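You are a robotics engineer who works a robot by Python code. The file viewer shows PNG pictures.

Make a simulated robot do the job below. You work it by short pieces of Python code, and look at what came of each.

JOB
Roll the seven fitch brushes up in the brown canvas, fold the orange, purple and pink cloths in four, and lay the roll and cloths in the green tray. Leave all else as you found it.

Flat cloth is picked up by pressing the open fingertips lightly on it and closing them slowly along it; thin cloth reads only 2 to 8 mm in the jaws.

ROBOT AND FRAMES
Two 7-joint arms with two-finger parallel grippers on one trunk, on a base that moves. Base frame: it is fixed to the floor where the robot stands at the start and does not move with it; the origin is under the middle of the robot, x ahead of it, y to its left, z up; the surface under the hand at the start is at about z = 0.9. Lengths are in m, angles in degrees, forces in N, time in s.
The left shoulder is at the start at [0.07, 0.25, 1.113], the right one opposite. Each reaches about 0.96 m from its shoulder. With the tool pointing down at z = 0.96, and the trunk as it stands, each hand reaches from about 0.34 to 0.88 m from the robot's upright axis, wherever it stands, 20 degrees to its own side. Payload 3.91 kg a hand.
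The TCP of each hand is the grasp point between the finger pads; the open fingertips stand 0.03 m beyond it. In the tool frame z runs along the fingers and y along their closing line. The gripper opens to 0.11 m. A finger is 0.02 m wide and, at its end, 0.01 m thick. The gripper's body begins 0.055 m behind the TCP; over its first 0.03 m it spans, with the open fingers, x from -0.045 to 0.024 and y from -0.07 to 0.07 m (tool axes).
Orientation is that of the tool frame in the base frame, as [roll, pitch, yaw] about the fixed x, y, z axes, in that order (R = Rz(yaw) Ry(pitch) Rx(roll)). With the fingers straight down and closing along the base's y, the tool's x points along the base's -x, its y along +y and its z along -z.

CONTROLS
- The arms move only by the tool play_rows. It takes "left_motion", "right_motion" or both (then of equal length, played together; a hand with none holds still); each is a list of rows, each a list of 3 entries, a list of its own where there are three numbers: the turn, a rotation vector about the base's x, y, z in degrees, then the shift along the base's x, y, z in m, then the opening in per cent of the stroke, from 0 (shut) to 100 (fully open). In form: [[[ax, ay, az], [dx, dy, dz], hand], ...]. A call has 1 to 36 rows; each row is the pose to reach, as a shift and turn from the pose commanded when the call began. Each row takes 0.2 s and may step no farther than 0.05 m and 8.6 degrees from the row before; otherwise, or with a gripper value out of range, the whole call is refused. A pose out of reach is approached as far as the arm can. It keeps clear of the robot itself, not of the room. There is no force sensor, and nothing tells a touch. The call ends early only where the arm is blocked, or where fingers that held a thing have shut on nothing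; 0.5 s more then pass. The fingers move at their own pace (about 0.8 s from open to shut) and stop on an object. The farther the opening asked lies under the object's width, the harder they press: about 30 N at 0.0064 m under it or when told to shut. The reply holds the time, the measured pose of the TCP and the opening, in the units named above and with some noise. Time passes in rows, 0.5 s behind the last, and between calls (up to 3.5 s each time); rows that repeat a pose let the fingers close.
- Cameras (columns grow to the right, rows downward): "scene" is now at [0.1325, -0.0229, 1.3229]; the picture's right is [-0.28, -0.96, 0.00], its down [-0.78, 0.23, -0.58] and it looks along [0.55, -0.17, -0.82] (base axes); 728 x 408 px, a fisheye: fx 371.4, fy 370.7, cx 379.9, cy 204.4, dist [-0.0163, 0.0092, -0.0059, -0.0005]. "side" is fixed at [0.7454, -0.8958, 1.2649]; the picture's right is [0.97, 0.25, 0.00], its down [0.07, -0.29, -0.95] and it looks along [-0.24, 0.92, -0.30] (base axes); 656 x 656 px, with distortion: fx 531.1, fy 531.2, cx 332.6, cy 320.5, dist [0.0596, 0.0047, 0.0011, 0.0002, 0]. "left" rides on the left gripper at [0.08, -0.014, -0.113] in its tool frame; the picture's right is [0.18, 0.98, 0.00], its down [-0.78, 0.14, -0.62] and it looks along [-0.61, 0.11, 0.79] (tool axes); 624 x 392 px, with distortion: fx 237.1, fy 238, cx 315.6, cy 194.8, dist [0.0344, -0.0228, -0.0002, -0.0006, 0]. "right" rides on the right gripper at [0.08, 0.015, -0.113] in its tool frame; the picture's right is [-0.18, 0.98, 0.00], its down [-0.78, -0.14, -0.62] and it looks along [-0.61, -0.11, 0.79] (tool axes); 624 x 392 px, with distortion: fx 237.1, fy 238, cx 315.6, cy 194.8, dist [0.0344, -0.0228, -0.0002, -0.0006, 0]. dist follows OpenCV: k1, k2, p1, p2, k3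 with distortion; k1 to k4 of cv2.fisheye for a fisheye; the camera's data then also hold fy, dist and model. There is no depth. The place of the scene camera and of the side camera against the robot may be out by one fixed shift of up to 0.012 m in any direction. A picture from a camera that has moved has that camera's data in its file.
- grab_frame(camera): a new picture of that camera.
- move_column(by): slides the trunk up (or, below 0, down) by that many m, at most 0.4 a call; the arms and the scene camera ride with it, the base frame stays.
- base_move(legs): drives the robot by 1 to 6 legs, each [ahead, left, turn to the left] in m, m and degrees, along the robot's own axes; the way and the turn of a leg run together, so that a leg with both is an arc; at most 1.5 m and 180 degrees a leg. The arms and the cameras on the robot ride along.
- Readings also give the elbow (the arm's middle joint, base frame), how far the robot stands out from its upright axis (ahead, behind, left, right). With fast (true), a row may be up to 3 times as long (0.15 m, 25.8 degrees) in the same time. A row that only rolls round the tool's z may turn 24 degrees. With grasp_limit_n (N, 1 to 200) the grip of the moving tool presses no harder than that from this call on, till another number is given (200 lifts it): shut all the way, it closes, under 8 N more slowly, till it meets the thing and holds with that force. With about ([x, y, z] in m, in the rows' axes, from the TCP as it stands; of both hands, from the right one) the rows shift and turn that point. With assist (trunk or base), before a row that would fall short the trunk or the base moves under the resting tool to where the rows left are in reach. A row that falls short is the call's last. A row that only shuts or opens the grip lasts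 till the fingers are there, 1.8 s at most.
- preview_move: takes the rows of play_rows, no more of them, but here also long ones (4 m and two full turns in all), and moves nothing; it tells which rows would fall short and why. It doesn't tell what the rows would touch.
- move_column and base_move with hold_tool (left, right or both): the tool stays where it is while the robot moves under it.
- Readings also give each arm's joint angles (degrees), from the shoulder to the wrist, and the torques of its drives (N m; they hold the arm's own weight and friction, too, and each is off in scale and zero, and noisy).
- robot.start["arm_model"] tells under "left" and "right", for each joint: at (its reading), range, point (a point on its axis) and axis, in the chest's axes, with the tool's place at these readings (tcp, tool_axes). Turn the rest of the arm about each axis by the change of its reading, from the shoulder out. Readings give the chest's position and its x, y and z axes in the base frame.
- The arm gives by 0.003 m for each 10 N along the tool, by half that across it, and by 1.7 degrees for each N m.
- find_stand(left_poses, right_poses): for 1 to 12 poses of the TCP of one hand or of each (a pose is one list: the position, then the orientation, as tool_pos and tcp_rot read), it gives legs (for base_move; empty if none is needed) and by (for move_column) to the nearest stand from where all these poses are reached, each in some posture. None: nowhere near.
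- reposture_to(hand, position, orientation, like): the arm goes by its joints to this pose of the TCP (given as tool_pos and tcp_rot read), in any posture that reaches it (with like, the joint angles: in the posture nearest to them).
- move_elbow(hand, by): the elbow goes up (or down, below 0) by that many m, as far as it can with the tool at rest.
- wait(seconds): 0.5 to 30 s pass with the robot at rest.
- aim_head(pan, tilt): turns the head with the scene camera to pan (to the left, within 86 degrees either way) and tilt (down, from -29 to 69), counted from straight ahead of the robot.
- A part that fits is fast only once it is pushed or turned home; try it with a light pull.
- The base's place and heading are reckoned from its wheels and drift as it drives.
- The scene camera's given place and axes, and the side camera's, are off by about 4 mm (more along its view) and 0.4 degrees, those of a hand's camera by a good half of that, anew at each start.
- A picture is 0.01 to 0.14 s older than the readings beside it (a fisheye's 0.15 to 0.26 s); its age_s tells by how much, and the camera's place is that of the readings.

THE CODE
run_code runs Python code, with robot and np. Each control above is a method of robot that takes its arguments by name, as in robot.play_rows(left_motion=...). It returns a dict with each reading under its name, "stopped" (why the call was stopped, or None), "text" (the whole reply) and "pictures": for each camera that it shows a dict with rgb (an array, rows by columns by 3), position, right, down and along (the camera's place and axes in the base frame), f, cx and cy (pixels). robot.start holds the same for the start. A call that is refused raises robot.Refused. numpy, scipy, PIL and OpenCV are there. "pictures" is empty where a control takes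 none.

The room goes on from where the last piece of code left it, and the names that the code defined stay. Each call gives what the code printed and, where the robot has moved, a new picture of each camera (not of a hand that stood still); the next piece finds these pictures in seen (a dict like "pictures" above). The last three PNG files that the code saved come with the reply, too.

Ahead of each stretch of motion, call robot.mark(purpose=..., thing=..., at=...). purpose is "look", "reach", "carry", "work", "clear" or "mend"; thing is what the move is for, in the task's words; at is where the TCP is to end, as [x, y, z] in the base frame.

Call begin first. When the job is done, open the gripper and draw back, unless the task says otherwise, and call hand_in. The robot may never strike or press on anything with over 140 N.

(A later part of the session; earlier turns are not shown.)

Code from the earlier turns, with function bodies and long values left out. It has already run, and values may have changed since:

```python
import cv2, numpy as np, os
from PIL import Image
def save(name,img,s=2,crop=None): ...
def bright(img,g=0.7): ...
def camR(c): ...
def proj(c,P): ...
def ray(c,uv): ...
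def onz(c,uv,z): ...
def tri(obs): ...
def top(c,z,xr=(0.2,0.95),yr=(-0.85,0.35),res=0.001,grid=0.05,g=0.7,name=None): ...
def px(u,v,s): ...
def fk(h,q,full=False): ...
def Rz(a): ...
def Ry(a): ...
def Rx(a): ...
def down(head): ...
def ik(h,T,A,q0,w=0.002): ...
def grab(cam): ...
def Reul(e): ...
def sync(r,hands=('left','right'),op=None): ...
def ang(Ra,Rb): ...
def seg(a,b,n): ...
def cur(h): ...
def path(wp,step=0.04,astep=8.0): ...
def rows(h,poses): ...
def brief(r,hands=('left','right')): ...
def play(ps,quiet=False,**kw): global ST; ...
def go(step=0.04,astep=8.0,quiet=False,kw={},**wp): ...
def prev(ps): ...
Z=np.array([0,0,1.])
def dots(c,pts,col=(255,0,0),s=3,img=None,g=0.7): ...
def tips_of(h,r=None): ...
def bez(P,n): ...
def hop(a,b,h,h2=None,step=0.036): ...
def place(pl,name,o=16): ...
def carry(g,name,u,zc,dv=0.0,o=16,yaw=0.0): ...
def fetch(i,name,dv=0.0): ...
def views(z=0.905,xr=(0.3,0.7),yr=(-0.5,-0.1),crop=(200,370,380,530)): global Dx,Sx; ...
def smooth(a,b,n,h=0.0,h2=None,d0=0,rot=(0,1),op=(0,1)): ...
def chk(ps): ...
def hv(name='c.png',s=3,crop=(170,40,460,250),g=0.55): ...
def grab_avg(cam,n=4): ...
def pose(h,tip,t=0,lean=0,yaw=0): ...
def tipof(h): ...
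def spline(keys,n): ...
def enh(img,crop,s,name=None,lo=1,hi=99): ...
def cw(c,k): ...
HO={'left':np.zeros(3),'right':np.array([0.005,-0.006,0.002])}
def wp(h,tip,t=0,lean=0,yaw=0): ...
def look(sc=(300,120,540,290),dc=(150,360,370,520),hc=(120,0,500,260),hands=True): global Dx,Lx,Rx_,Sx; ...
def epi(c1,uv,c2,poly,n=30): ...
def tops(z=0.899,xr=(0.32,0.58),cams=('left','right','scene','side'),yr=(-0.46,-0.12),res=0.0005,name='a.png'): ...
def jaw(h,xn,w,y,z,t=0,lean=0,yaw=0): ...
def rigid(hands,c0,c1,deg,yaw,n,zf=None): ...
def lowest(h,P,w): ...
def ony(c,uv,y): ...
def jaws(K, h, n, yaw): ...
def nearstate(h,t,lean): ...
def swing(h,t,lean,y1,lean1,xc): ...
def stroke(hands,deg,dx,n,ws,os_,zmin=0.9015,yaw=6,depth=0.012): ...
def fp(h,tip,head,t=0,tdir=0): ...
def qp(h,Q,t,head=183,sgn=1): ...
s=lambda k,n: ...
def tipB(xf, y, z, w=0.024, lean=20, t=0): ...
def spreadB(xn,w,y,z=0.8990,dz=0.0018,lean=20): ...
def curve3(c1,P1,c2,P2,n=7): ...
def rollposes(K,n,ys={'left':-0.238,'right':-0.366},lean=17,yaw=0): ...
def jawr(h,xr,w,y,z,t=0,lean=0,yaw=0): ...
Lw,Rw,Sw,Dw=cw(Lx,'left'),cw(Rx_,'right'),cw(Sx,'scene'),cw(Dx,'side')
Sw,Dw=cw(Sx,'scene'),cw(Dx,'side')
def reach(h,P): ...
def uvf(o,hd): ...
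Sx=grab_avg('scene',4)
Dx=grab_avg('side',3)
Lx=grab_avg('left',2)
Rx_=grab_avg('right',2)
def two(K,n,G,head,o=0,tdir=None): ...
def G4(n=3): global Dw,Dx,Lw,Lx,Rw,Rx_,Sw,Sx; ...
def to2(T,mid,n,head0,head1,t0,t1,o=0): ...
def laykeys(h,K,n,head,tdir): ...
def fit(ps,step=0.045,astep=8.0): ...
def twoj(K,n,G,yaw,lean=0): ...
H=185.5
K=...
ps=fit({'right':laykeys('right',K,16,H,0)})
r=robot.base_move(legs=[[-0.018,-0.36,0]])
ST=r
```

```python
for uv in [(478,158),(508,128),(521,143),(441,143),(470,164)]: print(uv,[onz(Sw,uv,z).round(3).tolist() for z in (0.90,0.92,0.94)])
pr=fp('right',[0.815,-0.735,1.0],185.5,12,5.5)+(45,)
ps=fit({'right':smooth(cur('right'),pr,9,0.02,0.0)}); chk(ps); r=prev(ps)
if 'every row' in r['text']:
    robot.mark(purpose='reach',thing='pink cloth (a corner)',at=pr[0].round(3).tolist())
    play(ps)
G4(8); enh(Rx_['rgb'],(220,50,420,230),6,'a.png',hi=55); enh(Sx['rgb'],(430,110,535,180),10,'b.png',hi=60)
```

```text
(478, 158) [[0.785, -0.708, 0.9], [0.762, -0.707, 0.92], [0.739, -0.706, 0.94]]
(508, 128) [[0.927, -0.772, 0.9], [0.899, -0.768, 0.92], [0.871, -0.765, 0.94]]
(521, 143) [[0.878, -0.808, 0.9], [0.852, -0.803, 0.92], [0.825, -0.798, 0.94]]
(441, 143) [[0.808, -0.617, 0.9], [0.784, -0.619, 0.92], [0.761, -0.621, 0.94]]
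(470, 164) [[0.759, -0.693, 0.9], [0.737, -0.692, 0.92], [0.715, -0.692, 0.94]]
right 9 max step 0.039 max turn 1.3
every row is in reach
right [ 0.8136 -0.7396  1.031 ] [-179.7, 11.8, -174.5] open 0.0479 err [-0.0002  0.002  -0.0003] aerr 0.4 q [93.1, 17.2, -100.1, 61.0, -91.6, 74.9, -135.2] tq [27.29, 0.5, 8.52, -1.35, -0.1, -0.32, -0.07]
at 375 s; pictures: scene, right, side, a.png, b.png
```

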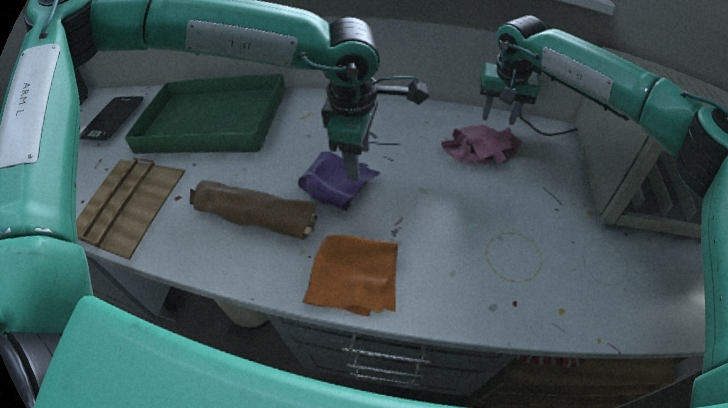

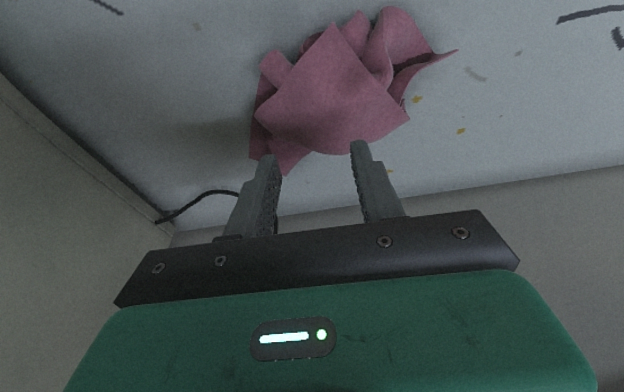

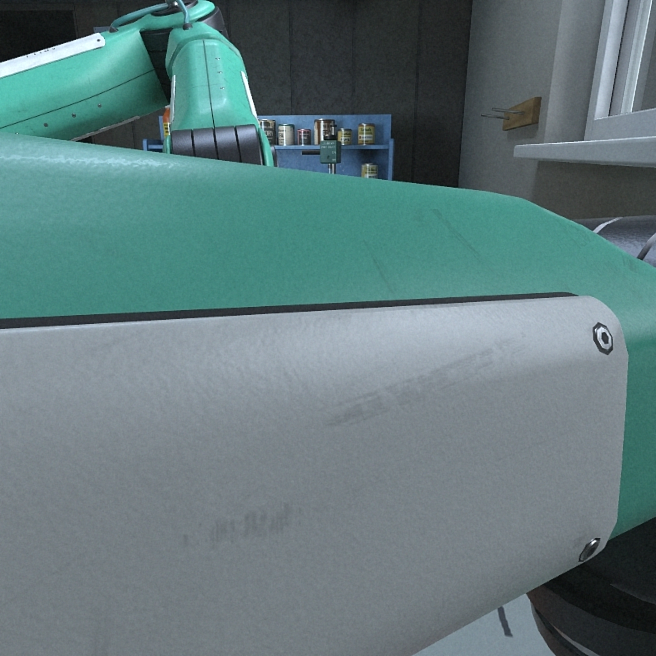

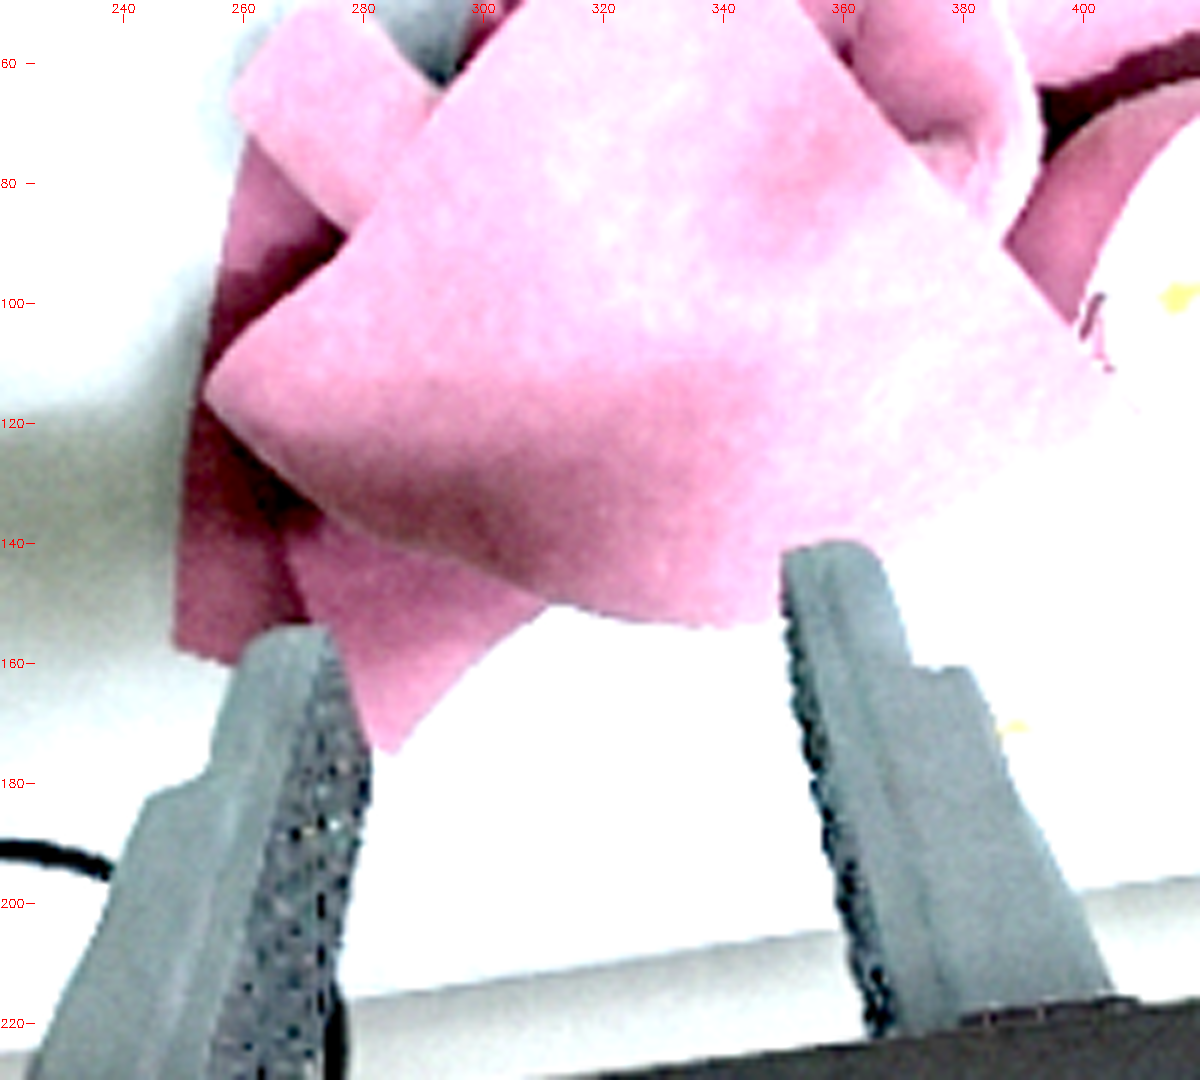

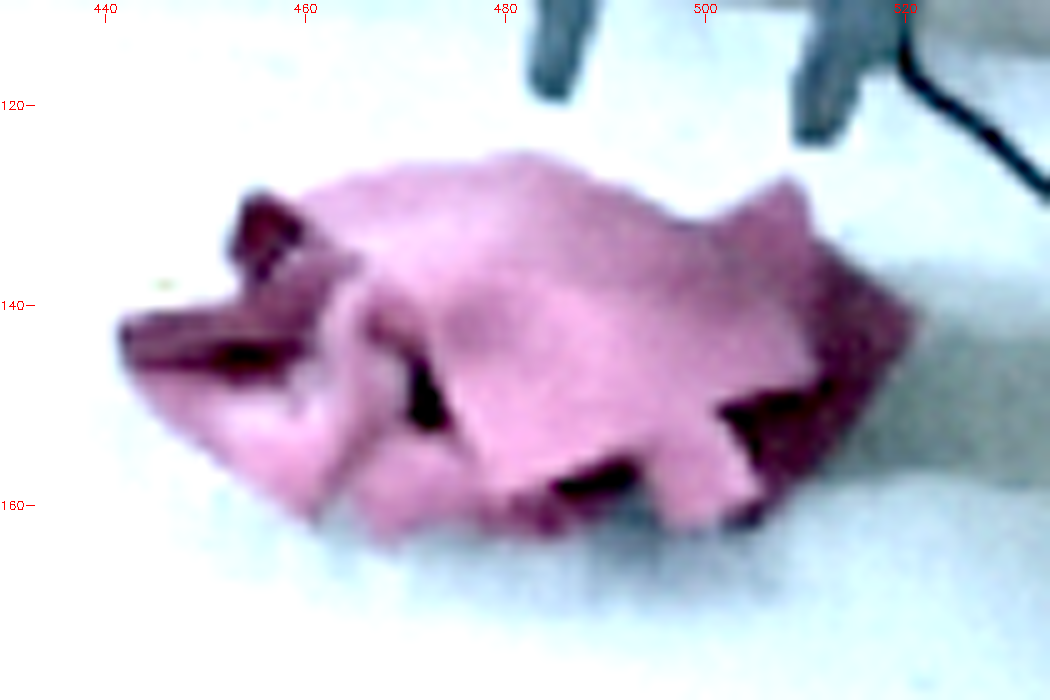

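```python
enh(Rx_['rgb'],(240,0,470,185),5.5,'a.png',hi=92)
for nm,a_,b_ in (('top corner',(333,24),(478,159)),('left tip',(457,50),(441.5,142)),('far right',(285,175),(508,127.5)),('right',(249,157),(521,141)),('flap right',(254,115),(511,147)),('flap left',(409,119),(455,129))):
    print(nm,tri([(Rw,a_),(Sw,b_)]))
```

```text
top corner (array([ 0.7612, -0.71  ,  0.9163]), [0.0044, 0.0044])
left tip (array([ 0.785 , -0.6186,  0.9213]), [0.0006, 0.0006])
far right (array([ 0.9016, -0.7708,  0.9209]), [0.0047, 0.0047])
right (array([ 0.8772, -0.8083,  0.91  ]), [0.0056, 0.0056])
flap right (array([ 0.8146, -0.7806,  0.9323]), [0.0059, 0.0059])
flap left (array([ 0.8447, -0.641 ,  0.919 ]), [0.0014, 0.0014])
at 375 s; pictures: a.png
```

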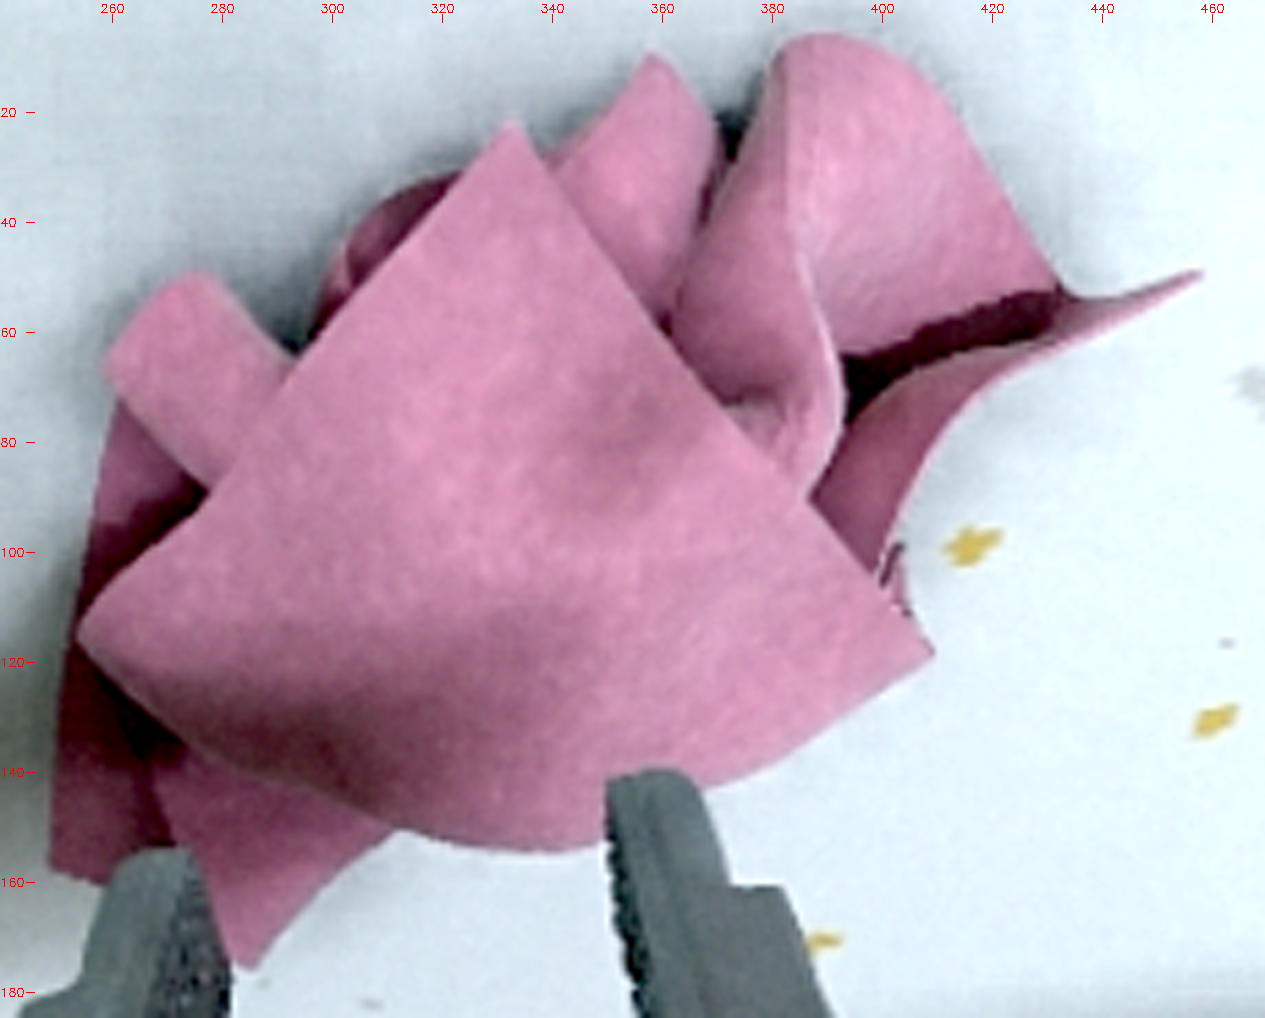

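```python
for uv in [(457,50),(440,58),(425,66),(412,78),(403,98)]: print(uv,onz(Rw,uv,0.922).round(3))
for uv in [(432,52),(420,30),(405,10)]: print(uv,onz(Rw,uv,0.90).round(3))
b0=onz(Sw,(603,221),0.897); b1=onz(Sw,(577,130),0.897); print(b0,b1)
for z in (1.1,1.15,1.2,1.25): print(z,onz(Sw,(603,48),z).round(3),onz(Sw,(728,88),z).round(3),onz(Sw,(655,137),z).round(3))
enh(Sx['rgb'],(540,20,728,260),4,'a.png')
```

```text
(457, 50) [ 0.784 -0.62   0.922]
(440, 58) [ 0.789 -0.631  0.922]
(425, 66) [ 0.794 -0.641  0.922]
(412, 78) [ 0.803 -0.65   0.922]
(403, 98) [ 0.82  -0.654  0.922]
(432, 52) [ 0.792 -0.629  0.9  ]
(420, 30) [ 0.775 -0.643  0.9  ]
(405, 10) [ 0.761 -0.658  0.9  ]
[ 0.6901 -1.01    0.897 ] [ 1.0051 -0.9699  0.897 ]
1.1 [ 1.152 -1.005  1.1  ] [ 1.272 -1.555  1.1  ] [ 0.756 -1.05   1.1  ]
1.15 [ 1.011 -0.959  1.15 ] [ 1.114 -1.432  1.15 ] [ 0.67  -0.998  1.15 ]
1.2 [ 0.87  -0.913  1.2  ] [ 0.957 -1.309  1.2  ] [ 0.585 -0.946  1.2  ]
1.25 [ 0.729 -0.867  1.25 ] [ 0.799 -1.187  1.25 ] [ 0.499 -0.893  1.25 ]
at 375 s; pictures: a.png
```

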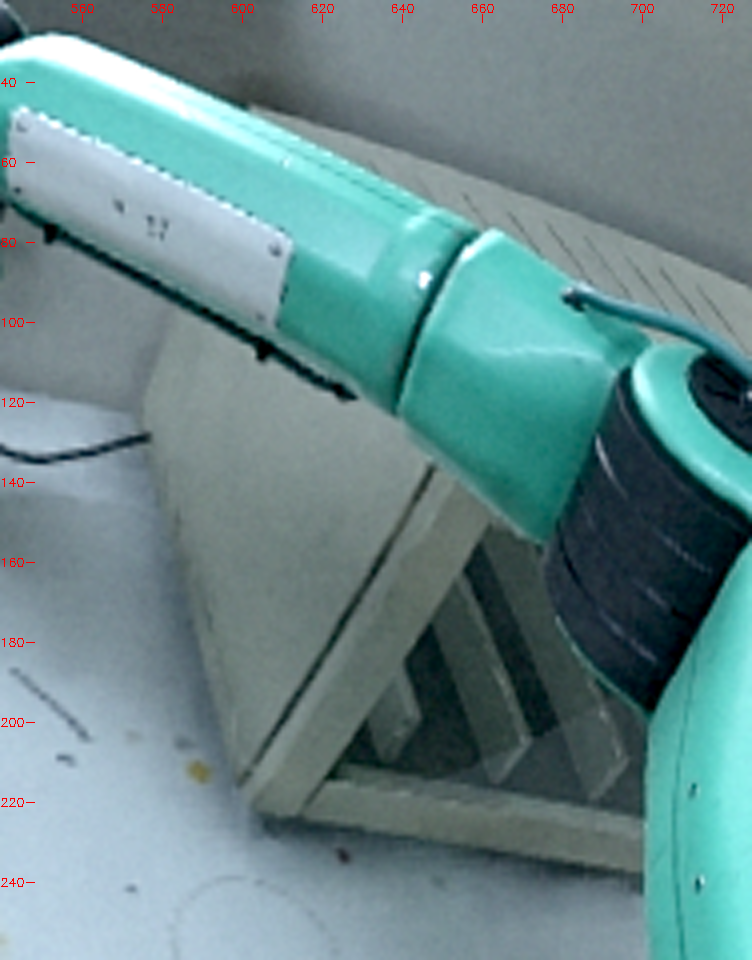

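```python
c2=np.array([0.790,-0.631,0])
pl=wp('left',c2+Z*0.945,0,8,25)+(36,)
pr=fp('right',[0.755,-0.85,1.0],185.5,8,5.5)+(45,)
A=smooth(cur('left'),pl,9,0.02,0.06); B=smooth(cur('right'),pr,5,0,0); B+=[B[-1]]*4
ps=fit({'left':A,'right':B}); chk(ps); r=prev(ps)
if 'every row' in r['text']:
    robot.mark(purpose='reach',thing='pink cloth (a corner)',at=pl[0].round(3).tolist())
    play(ps)
G4(4); enh(Lx['rgb'],(200,0,440,220),5,'a.png',hi=92); enh(Rx_['rgb'],(340,20,600,220),4.5,'b.png',hi=92)
```

```text
left 9 max step 0.043 max turn 2.4
right 9 max step 0.033 max turn 0.8
every row is in reach
left [ 0.7882 -0.6261  0.9749] [180.0, -8.3, -65.1] open 0.0409 err [-0.      0.0011  0.0002] aerr 0.3 q [92.7, 2.4, -113.8, 46.1, -66.9, 67.8, -31.4] tq [31.33, 1.12, 5.53, -2.13, 0.04, -0.1, -0.03]
right [ 0.7562 -0.8553  1.0321] [-180.0, 8.1, -174.5] open 0.0479 err [0.0004 0.0011 0.0004] aerr 0.1 q [94.9, 35.2, -101.0, 80.4, -90.7, 76.7, -134.4] tq [23.92, -0.5, 9.76, -0.24, 0.0, -0.16, -0.01]
at 378 s; pictures: scene, right, left, side, a.png, b.png
```

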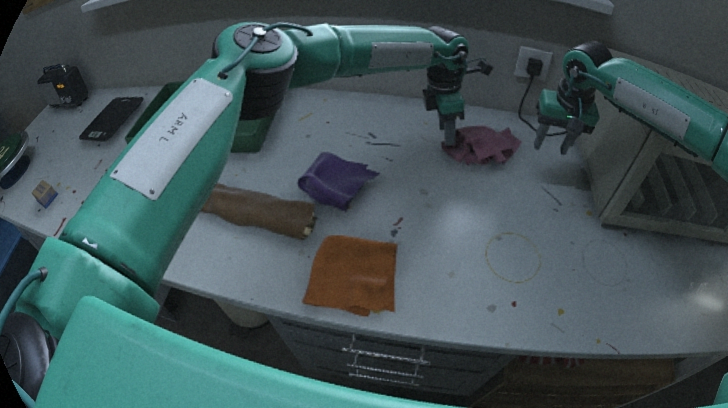

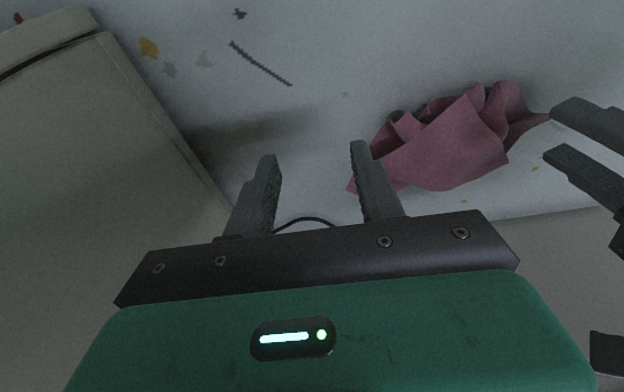

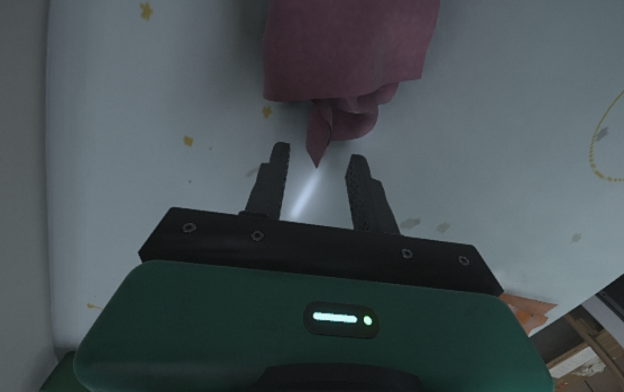

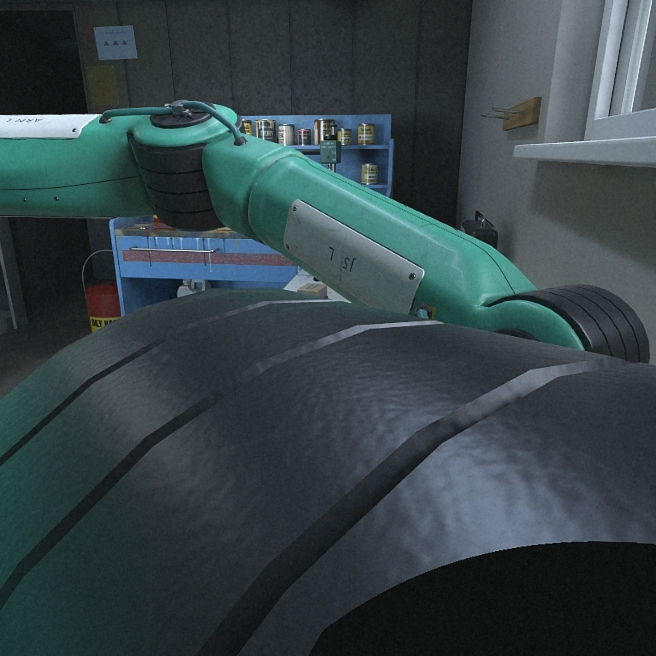

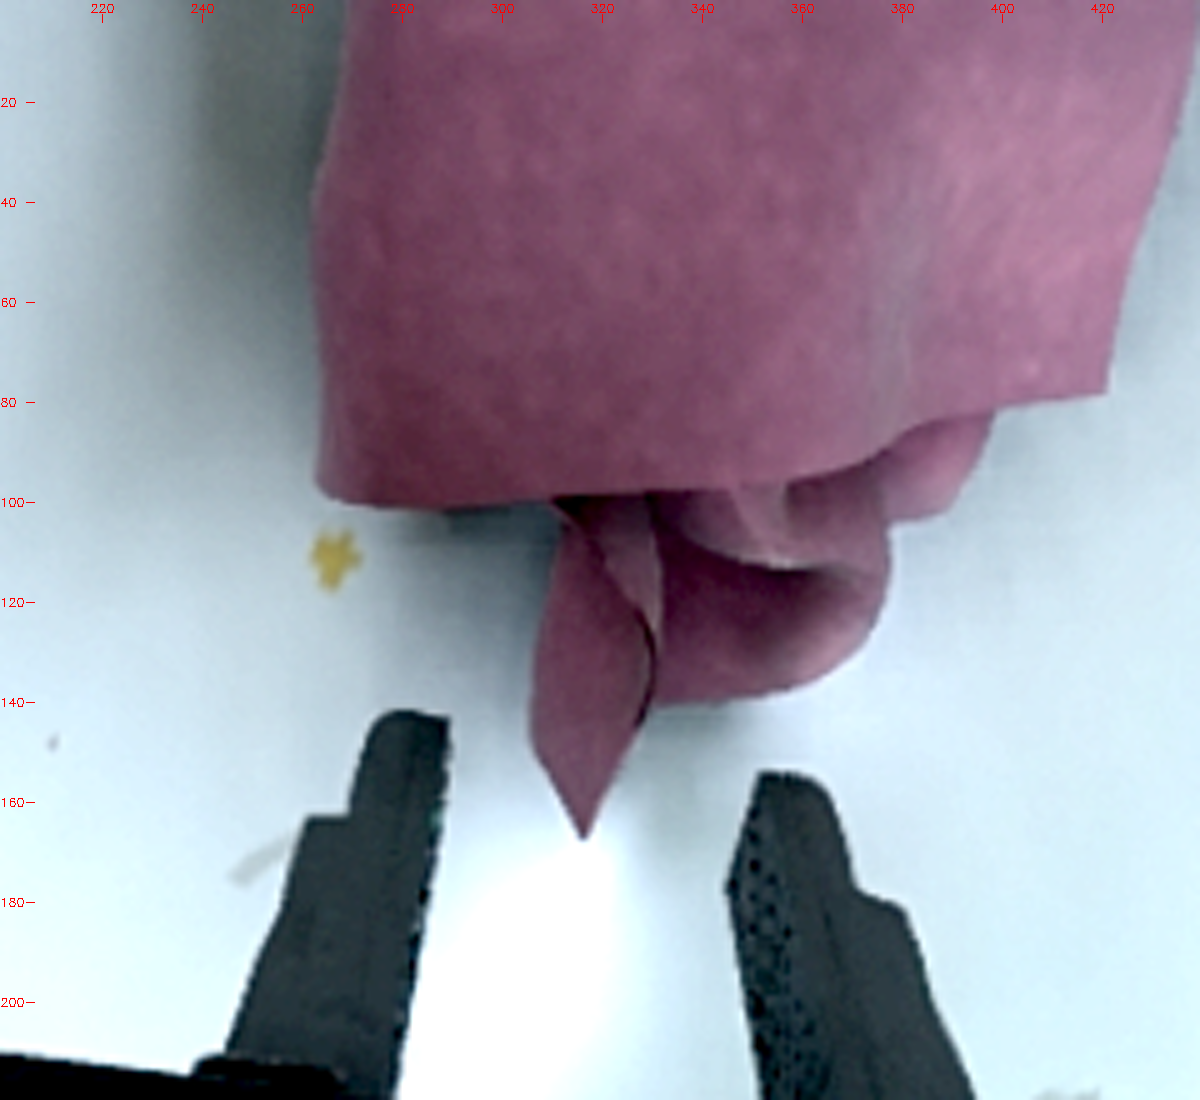

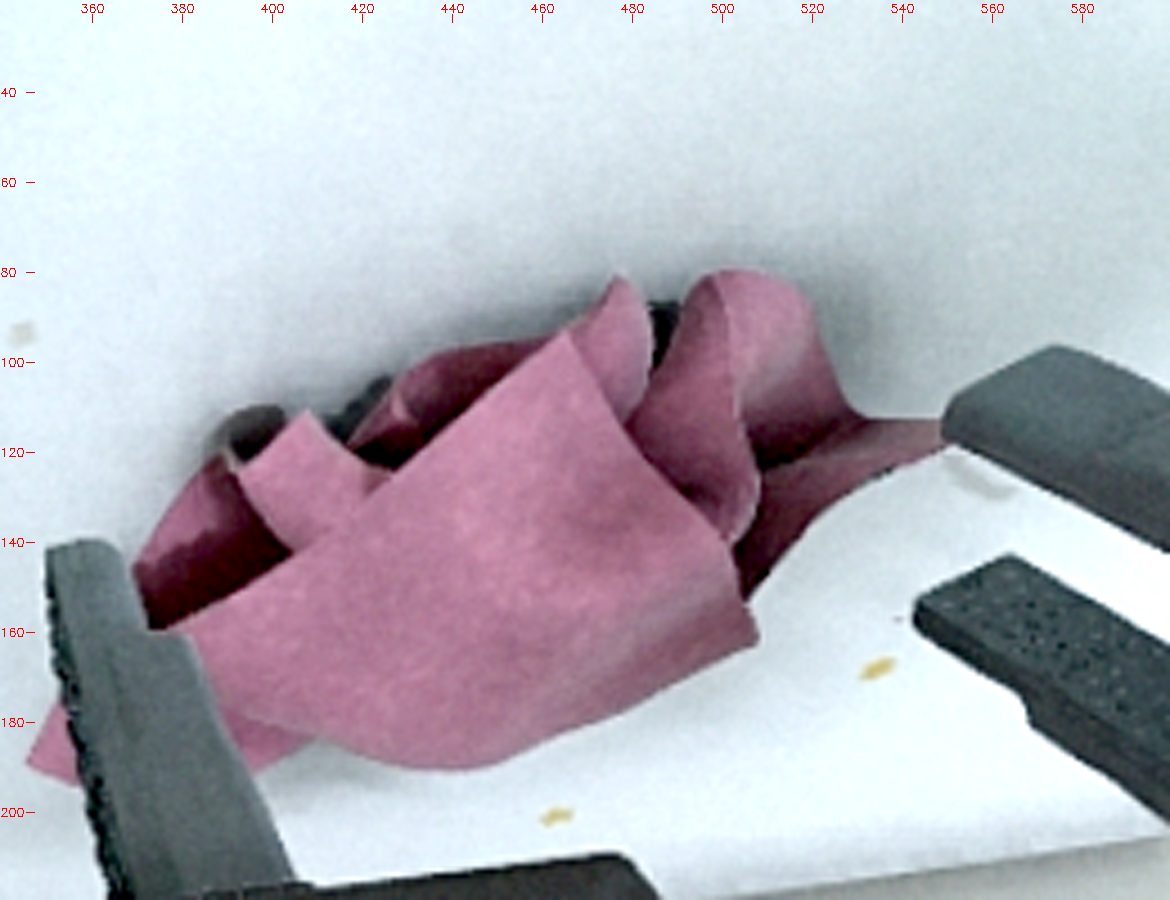

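```python
print(onz(Lw,(316,167),0.922).round(4),onz(Lw,(318,140),0.92).round(4),tri([(Lw,(421,78)),(Rw,(466,93))]))
c2=onz(Lw,(318,146),0.919)*[1,1,0]; print(c2)
K=[(0.945,36),(0.925,34),(0.909,30),(0.907,14),(0.907,0)]
A=[wp('left',c2+Z*k[0],0,8,25)+(k[1],) for k in spline(K,8)]; A+=[A[-1]]
B=smooth(cur('right'),fp('right',[0.66,-0.85,0.985],185.5,8,5.5)+(45,),6,0,0); B+=[B[-1]]*3
robot.mark(purpose='reach',thing='pink cloth (a corner)',at=A[-1][0].round(3).tolist())
play({'left':A,'right':B})
if ST['left_opening']>0.0008:
    K=[(c2[0],c2[1],0.907,8,25),(0.775,-0.625,0.96,10,20),(0.72,-0.62,1.05,12,14),(0.655,-0.625,1.14,14,8),(0.61,-0.635,1.20,15,5)]
    A=[wp('left',k[:3],8*(k[2]-0.907)/0.29,k[3],k[4])+(0,) for k in spline(K,14)]
    ps=fit({'left':A}); r=prev(ps)
    if 'every row' in r['text']:
        robot.mark(purpose='work',thing='pink cloth (draw it open)',at=A[-1][0].round(3).tolist())
        play(ps)
G4(4); enh(Sx['rgb'],(340,20,580,260),4,'a.png',hi=92)
```

```text
[ 0.7795 -0.6177  0.922 ] [ 0.7905 -0.636   0.92  ] (array([ 0.7576, -0.7112,  0.9188]), [0.001, 0.001])
[ 0.7876 -0.6319  0.    ]
left [ 0.7858 -0.6268  0.9367] [180.0, -8.3, -65.1] open 0.0019 err [ 0.      0.0014 -0.    ] aerr 0.3 q [89.6, 1.8, -114.3, 44.7, -68.1, 65.5, -31.9] tq [30.91, 0.48, 4.94, -2.0, 0.02, -0.03, -0.03]
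right [ 0.6614 -0.8553  1.0167] [179.9, 8.1, -174.5] open 0.0479 err [ 0.0006  0.0011 -0.    ] aerr 0.1 q [96.1, 43.0, -103.4, 100.9, -94.6, 75.6, -121.2] tq [21.43, -0.42, 10.12, -0.4, 0.07, -0.2, -0.08]
every row is in reach
left [ 0.6049 -0.6268  1.229 ] [-171.7, -14.8, -87.1] open 0.0019 err [-0.0004  0.0008  0.0003] aerr 0.1 q [120.1, 25.0, -104.6, 95.9, -64.5, 69.5, -24.7] tq [22.74, -0.02, 7.64, -3.84, -0.07, -0.3, -0.12]
at 388 s; pictures: scene, right, left, side, a.png
```

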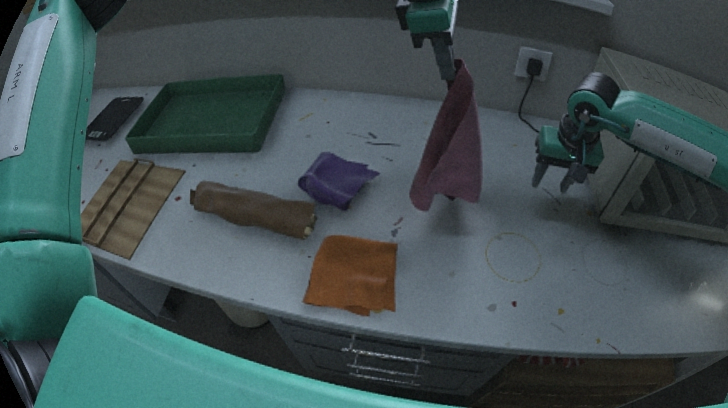

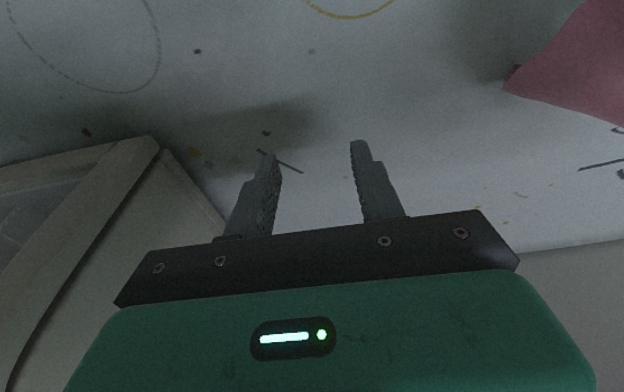

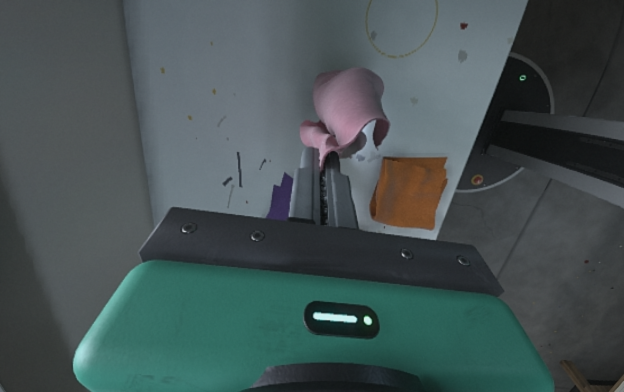

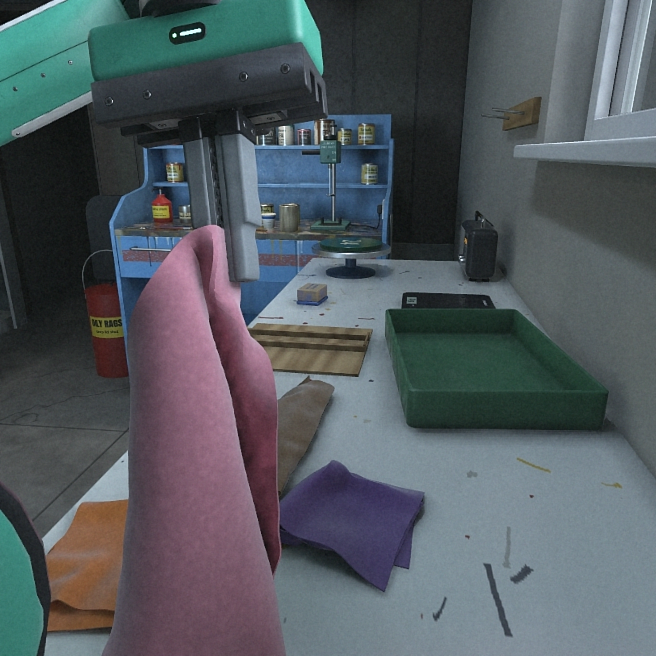

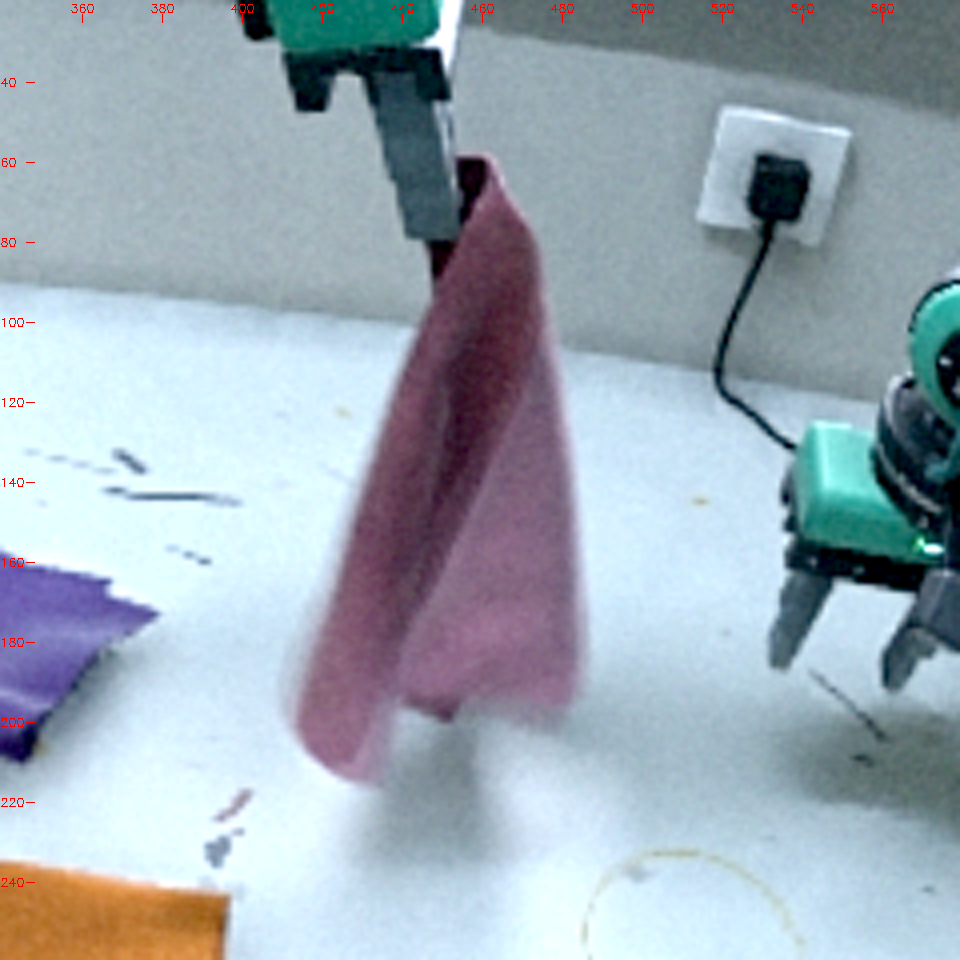

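```python
G4(6)
enh(Sx['rgb'],(390,40,510,230),6,'a.png',hi=70)
Image.fromarray(np.hstack([enh(Lx['rgb'],(285,55,405,185),7,hi=95),cv2.resize(enh(Rx_['rgb'],(480,0,624,150),5,hi=90),(874,910))])).save('b.png')
enh(Dx['rgb'],(80,200,320,656),2.6,'c.png',hi=95)
```

```text
at 390 s; pictures: a.png, b.png, c.png
```

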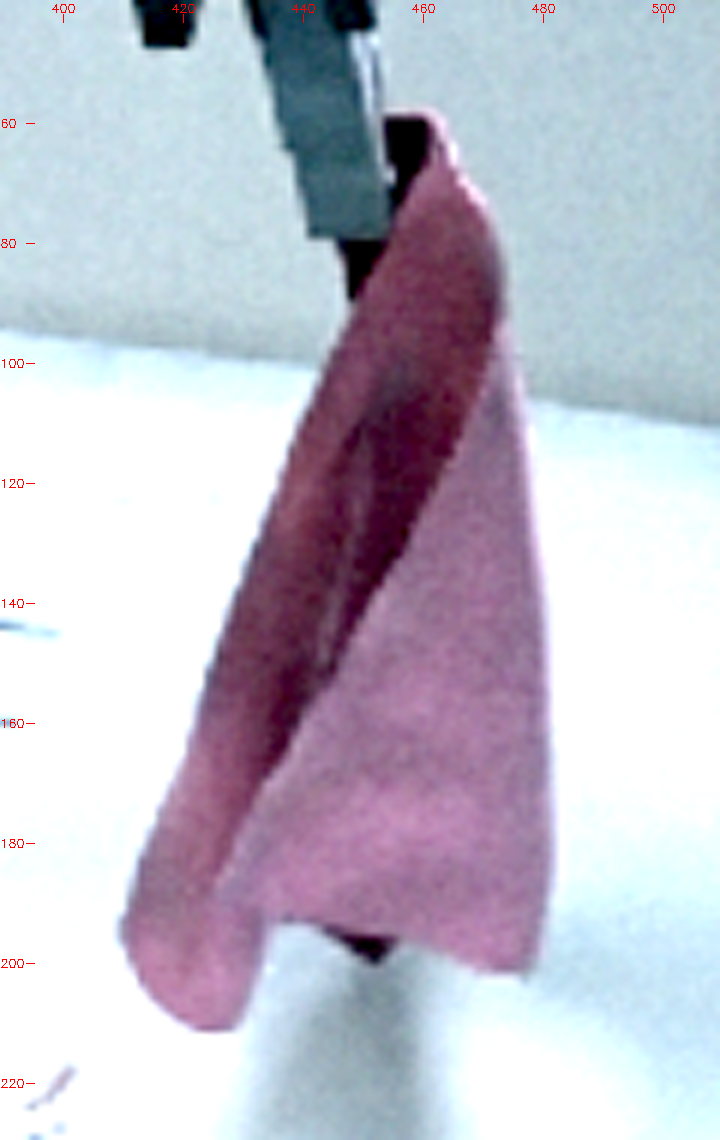

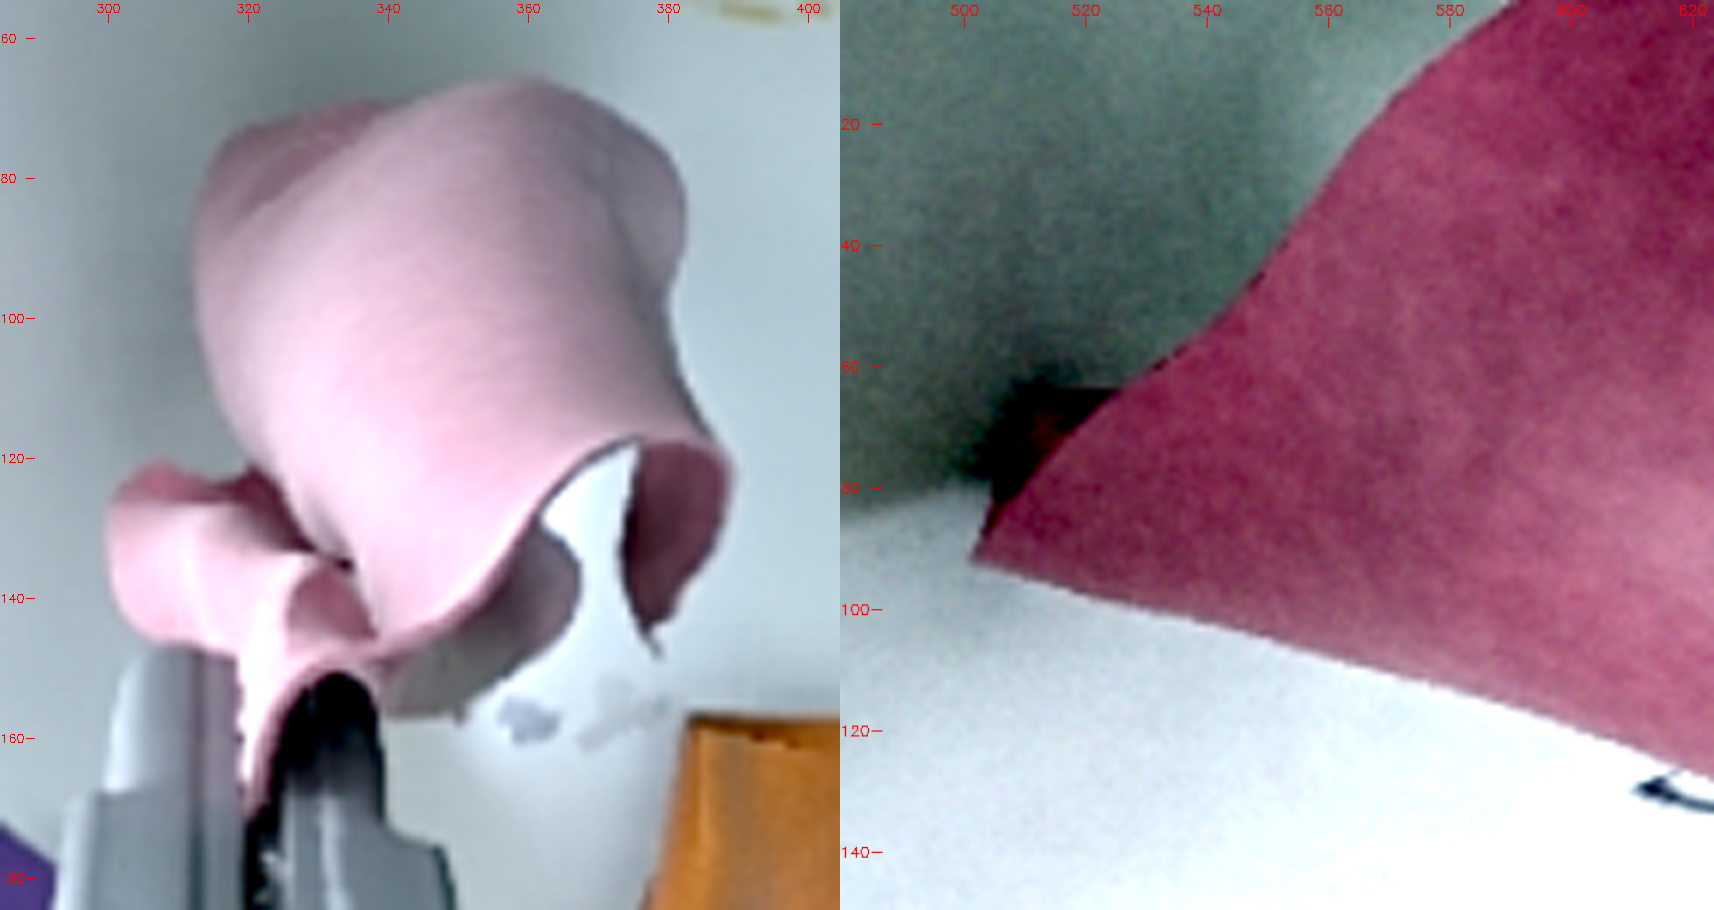

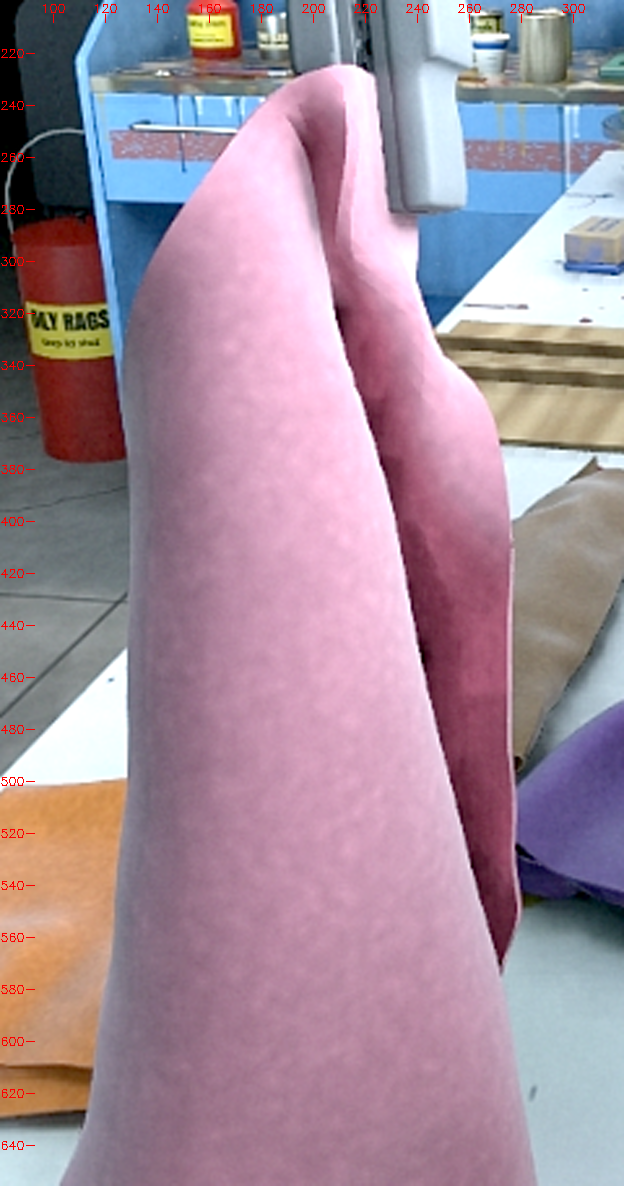

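```python
print('right corner',tri([(Rw,(501,92)),(Sw,(478,202))]),tri([(Rw,(501,92)),(Sw,(480,192))]))
print('dark tip',tri([(Rw,(509,66)),(Sw,(452,200))]))
for s_ in [(409,194),(412,200),(425,211),(432,195)]: print('left corner',s_,tri([(Lw,(379,149)),(Sw,s_)]))
print(tipof('left'))
S1_=grab('scene'); enh(S1_['rgb'],(390,130,510,230),8,'a.png',hi=70)
R1_=grab('right'); enh(R1_['rgb'],(440,0,624,150),6,'b.png',hi=80)
```

```text
right corner (array([ 0.6353, -0.7169,  0.9379]), [0.0127, 0.0127]) (array([ 0.6386, -0.719 ,  0.9502]), [0.0035, 0.0035])
dark tip (array([ 0.6498, -0.6717,  0.8901]), [0.0016, 0.0016])
left corner (409, 194) (array([ 0.5302, -0.6151,  1.0153]), [0.0115, 0.0115])
left corner (412, 200) (array([ 0.5283, -0.6175,  1.0051]), [0.0077, 0.0077])
left corner (425, 211) (array([ 0.5255, -0.6285,  0.9909]), [0.0051, 0.0051])
left corner (432, 195) (array([ 0.5328, -0.6341,  1.0249]), [0.006, 0.006])
[ 0.61  -0.635  1.2  ]
at 390 s; pictures: a.png, b.png
```

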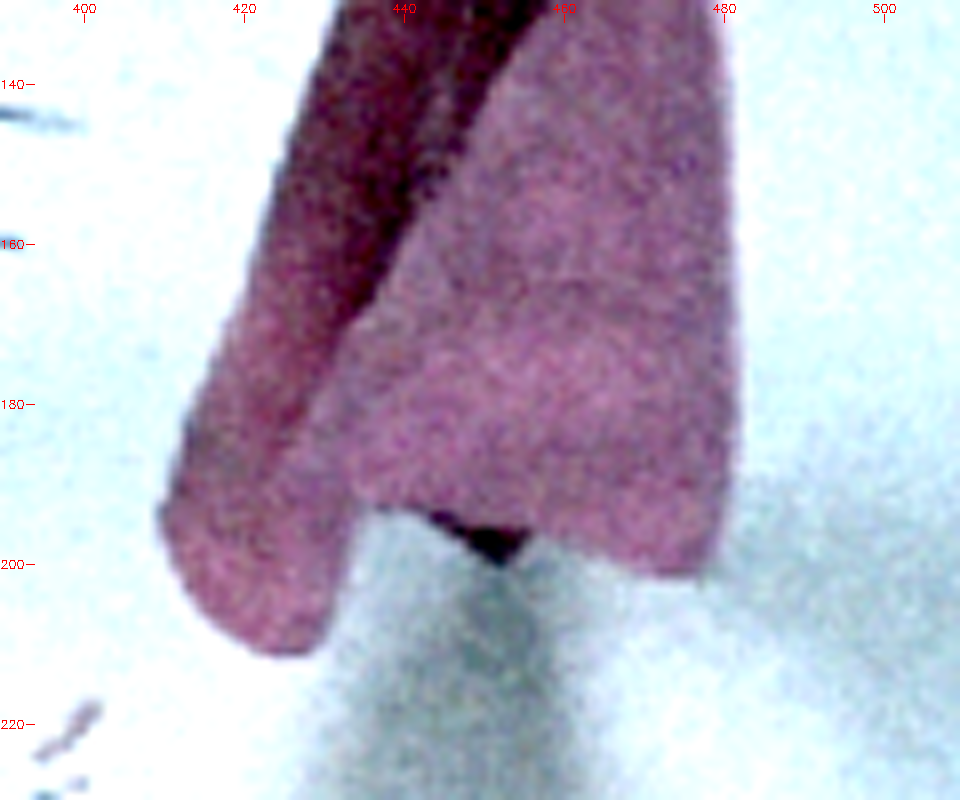

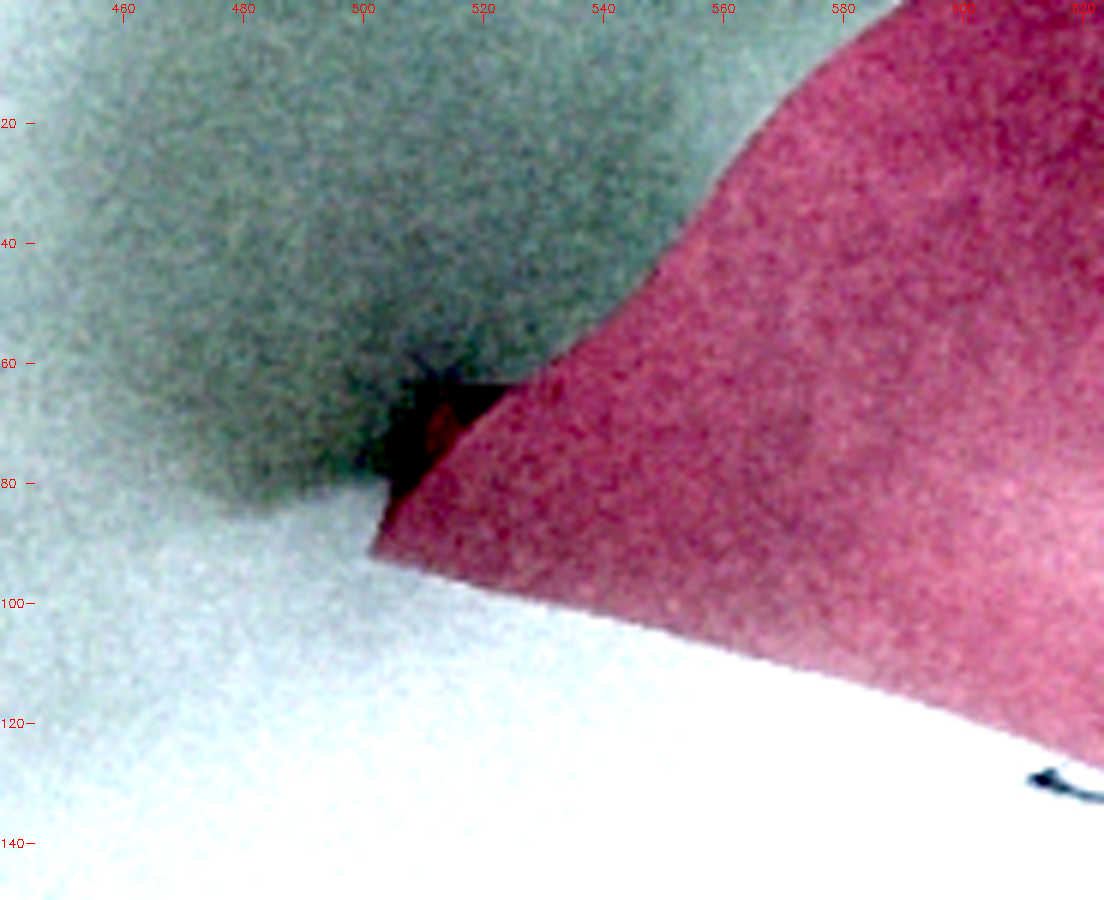

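```python
def vpose(h,tip,head,t=0,tdir=0,o=0): return fp(h,tip,head,t,tdir)+(o,)
gL=np.array([0.66,-0.64,1.235])
pl=vpose('left',gL,-87+140)
pr=vpose('right',[0.625,-0.775,1.06],42,68,42,50)
n=20
A=smooth(cur('left'),pl,n,0.03,0.0); 
B=[]
t0=tipof('right')-HO['right']; t1=np.array([0.625,-0.775,1.06])
for k in range(1,n+1):
    q=k/n; tip=t0+(t1-t0)*q+np.array([-0.04,-0.03,0.02])*np.sin(np.pi*q)
    B.append(vpose('right',tip,185.5+(42-185.5)*q,8+60*q**1.3,5.5+36.5*q,45+5*q))
ps=fit({'left':A,'right':B}); chk(ps); r=prev(ps)
```

```text
left 21 max step 0.005 max turn 6.9
right 21 max step 0.011 max turn 8.0
every row is in reach
at 390 s; pictures: scene, side
```

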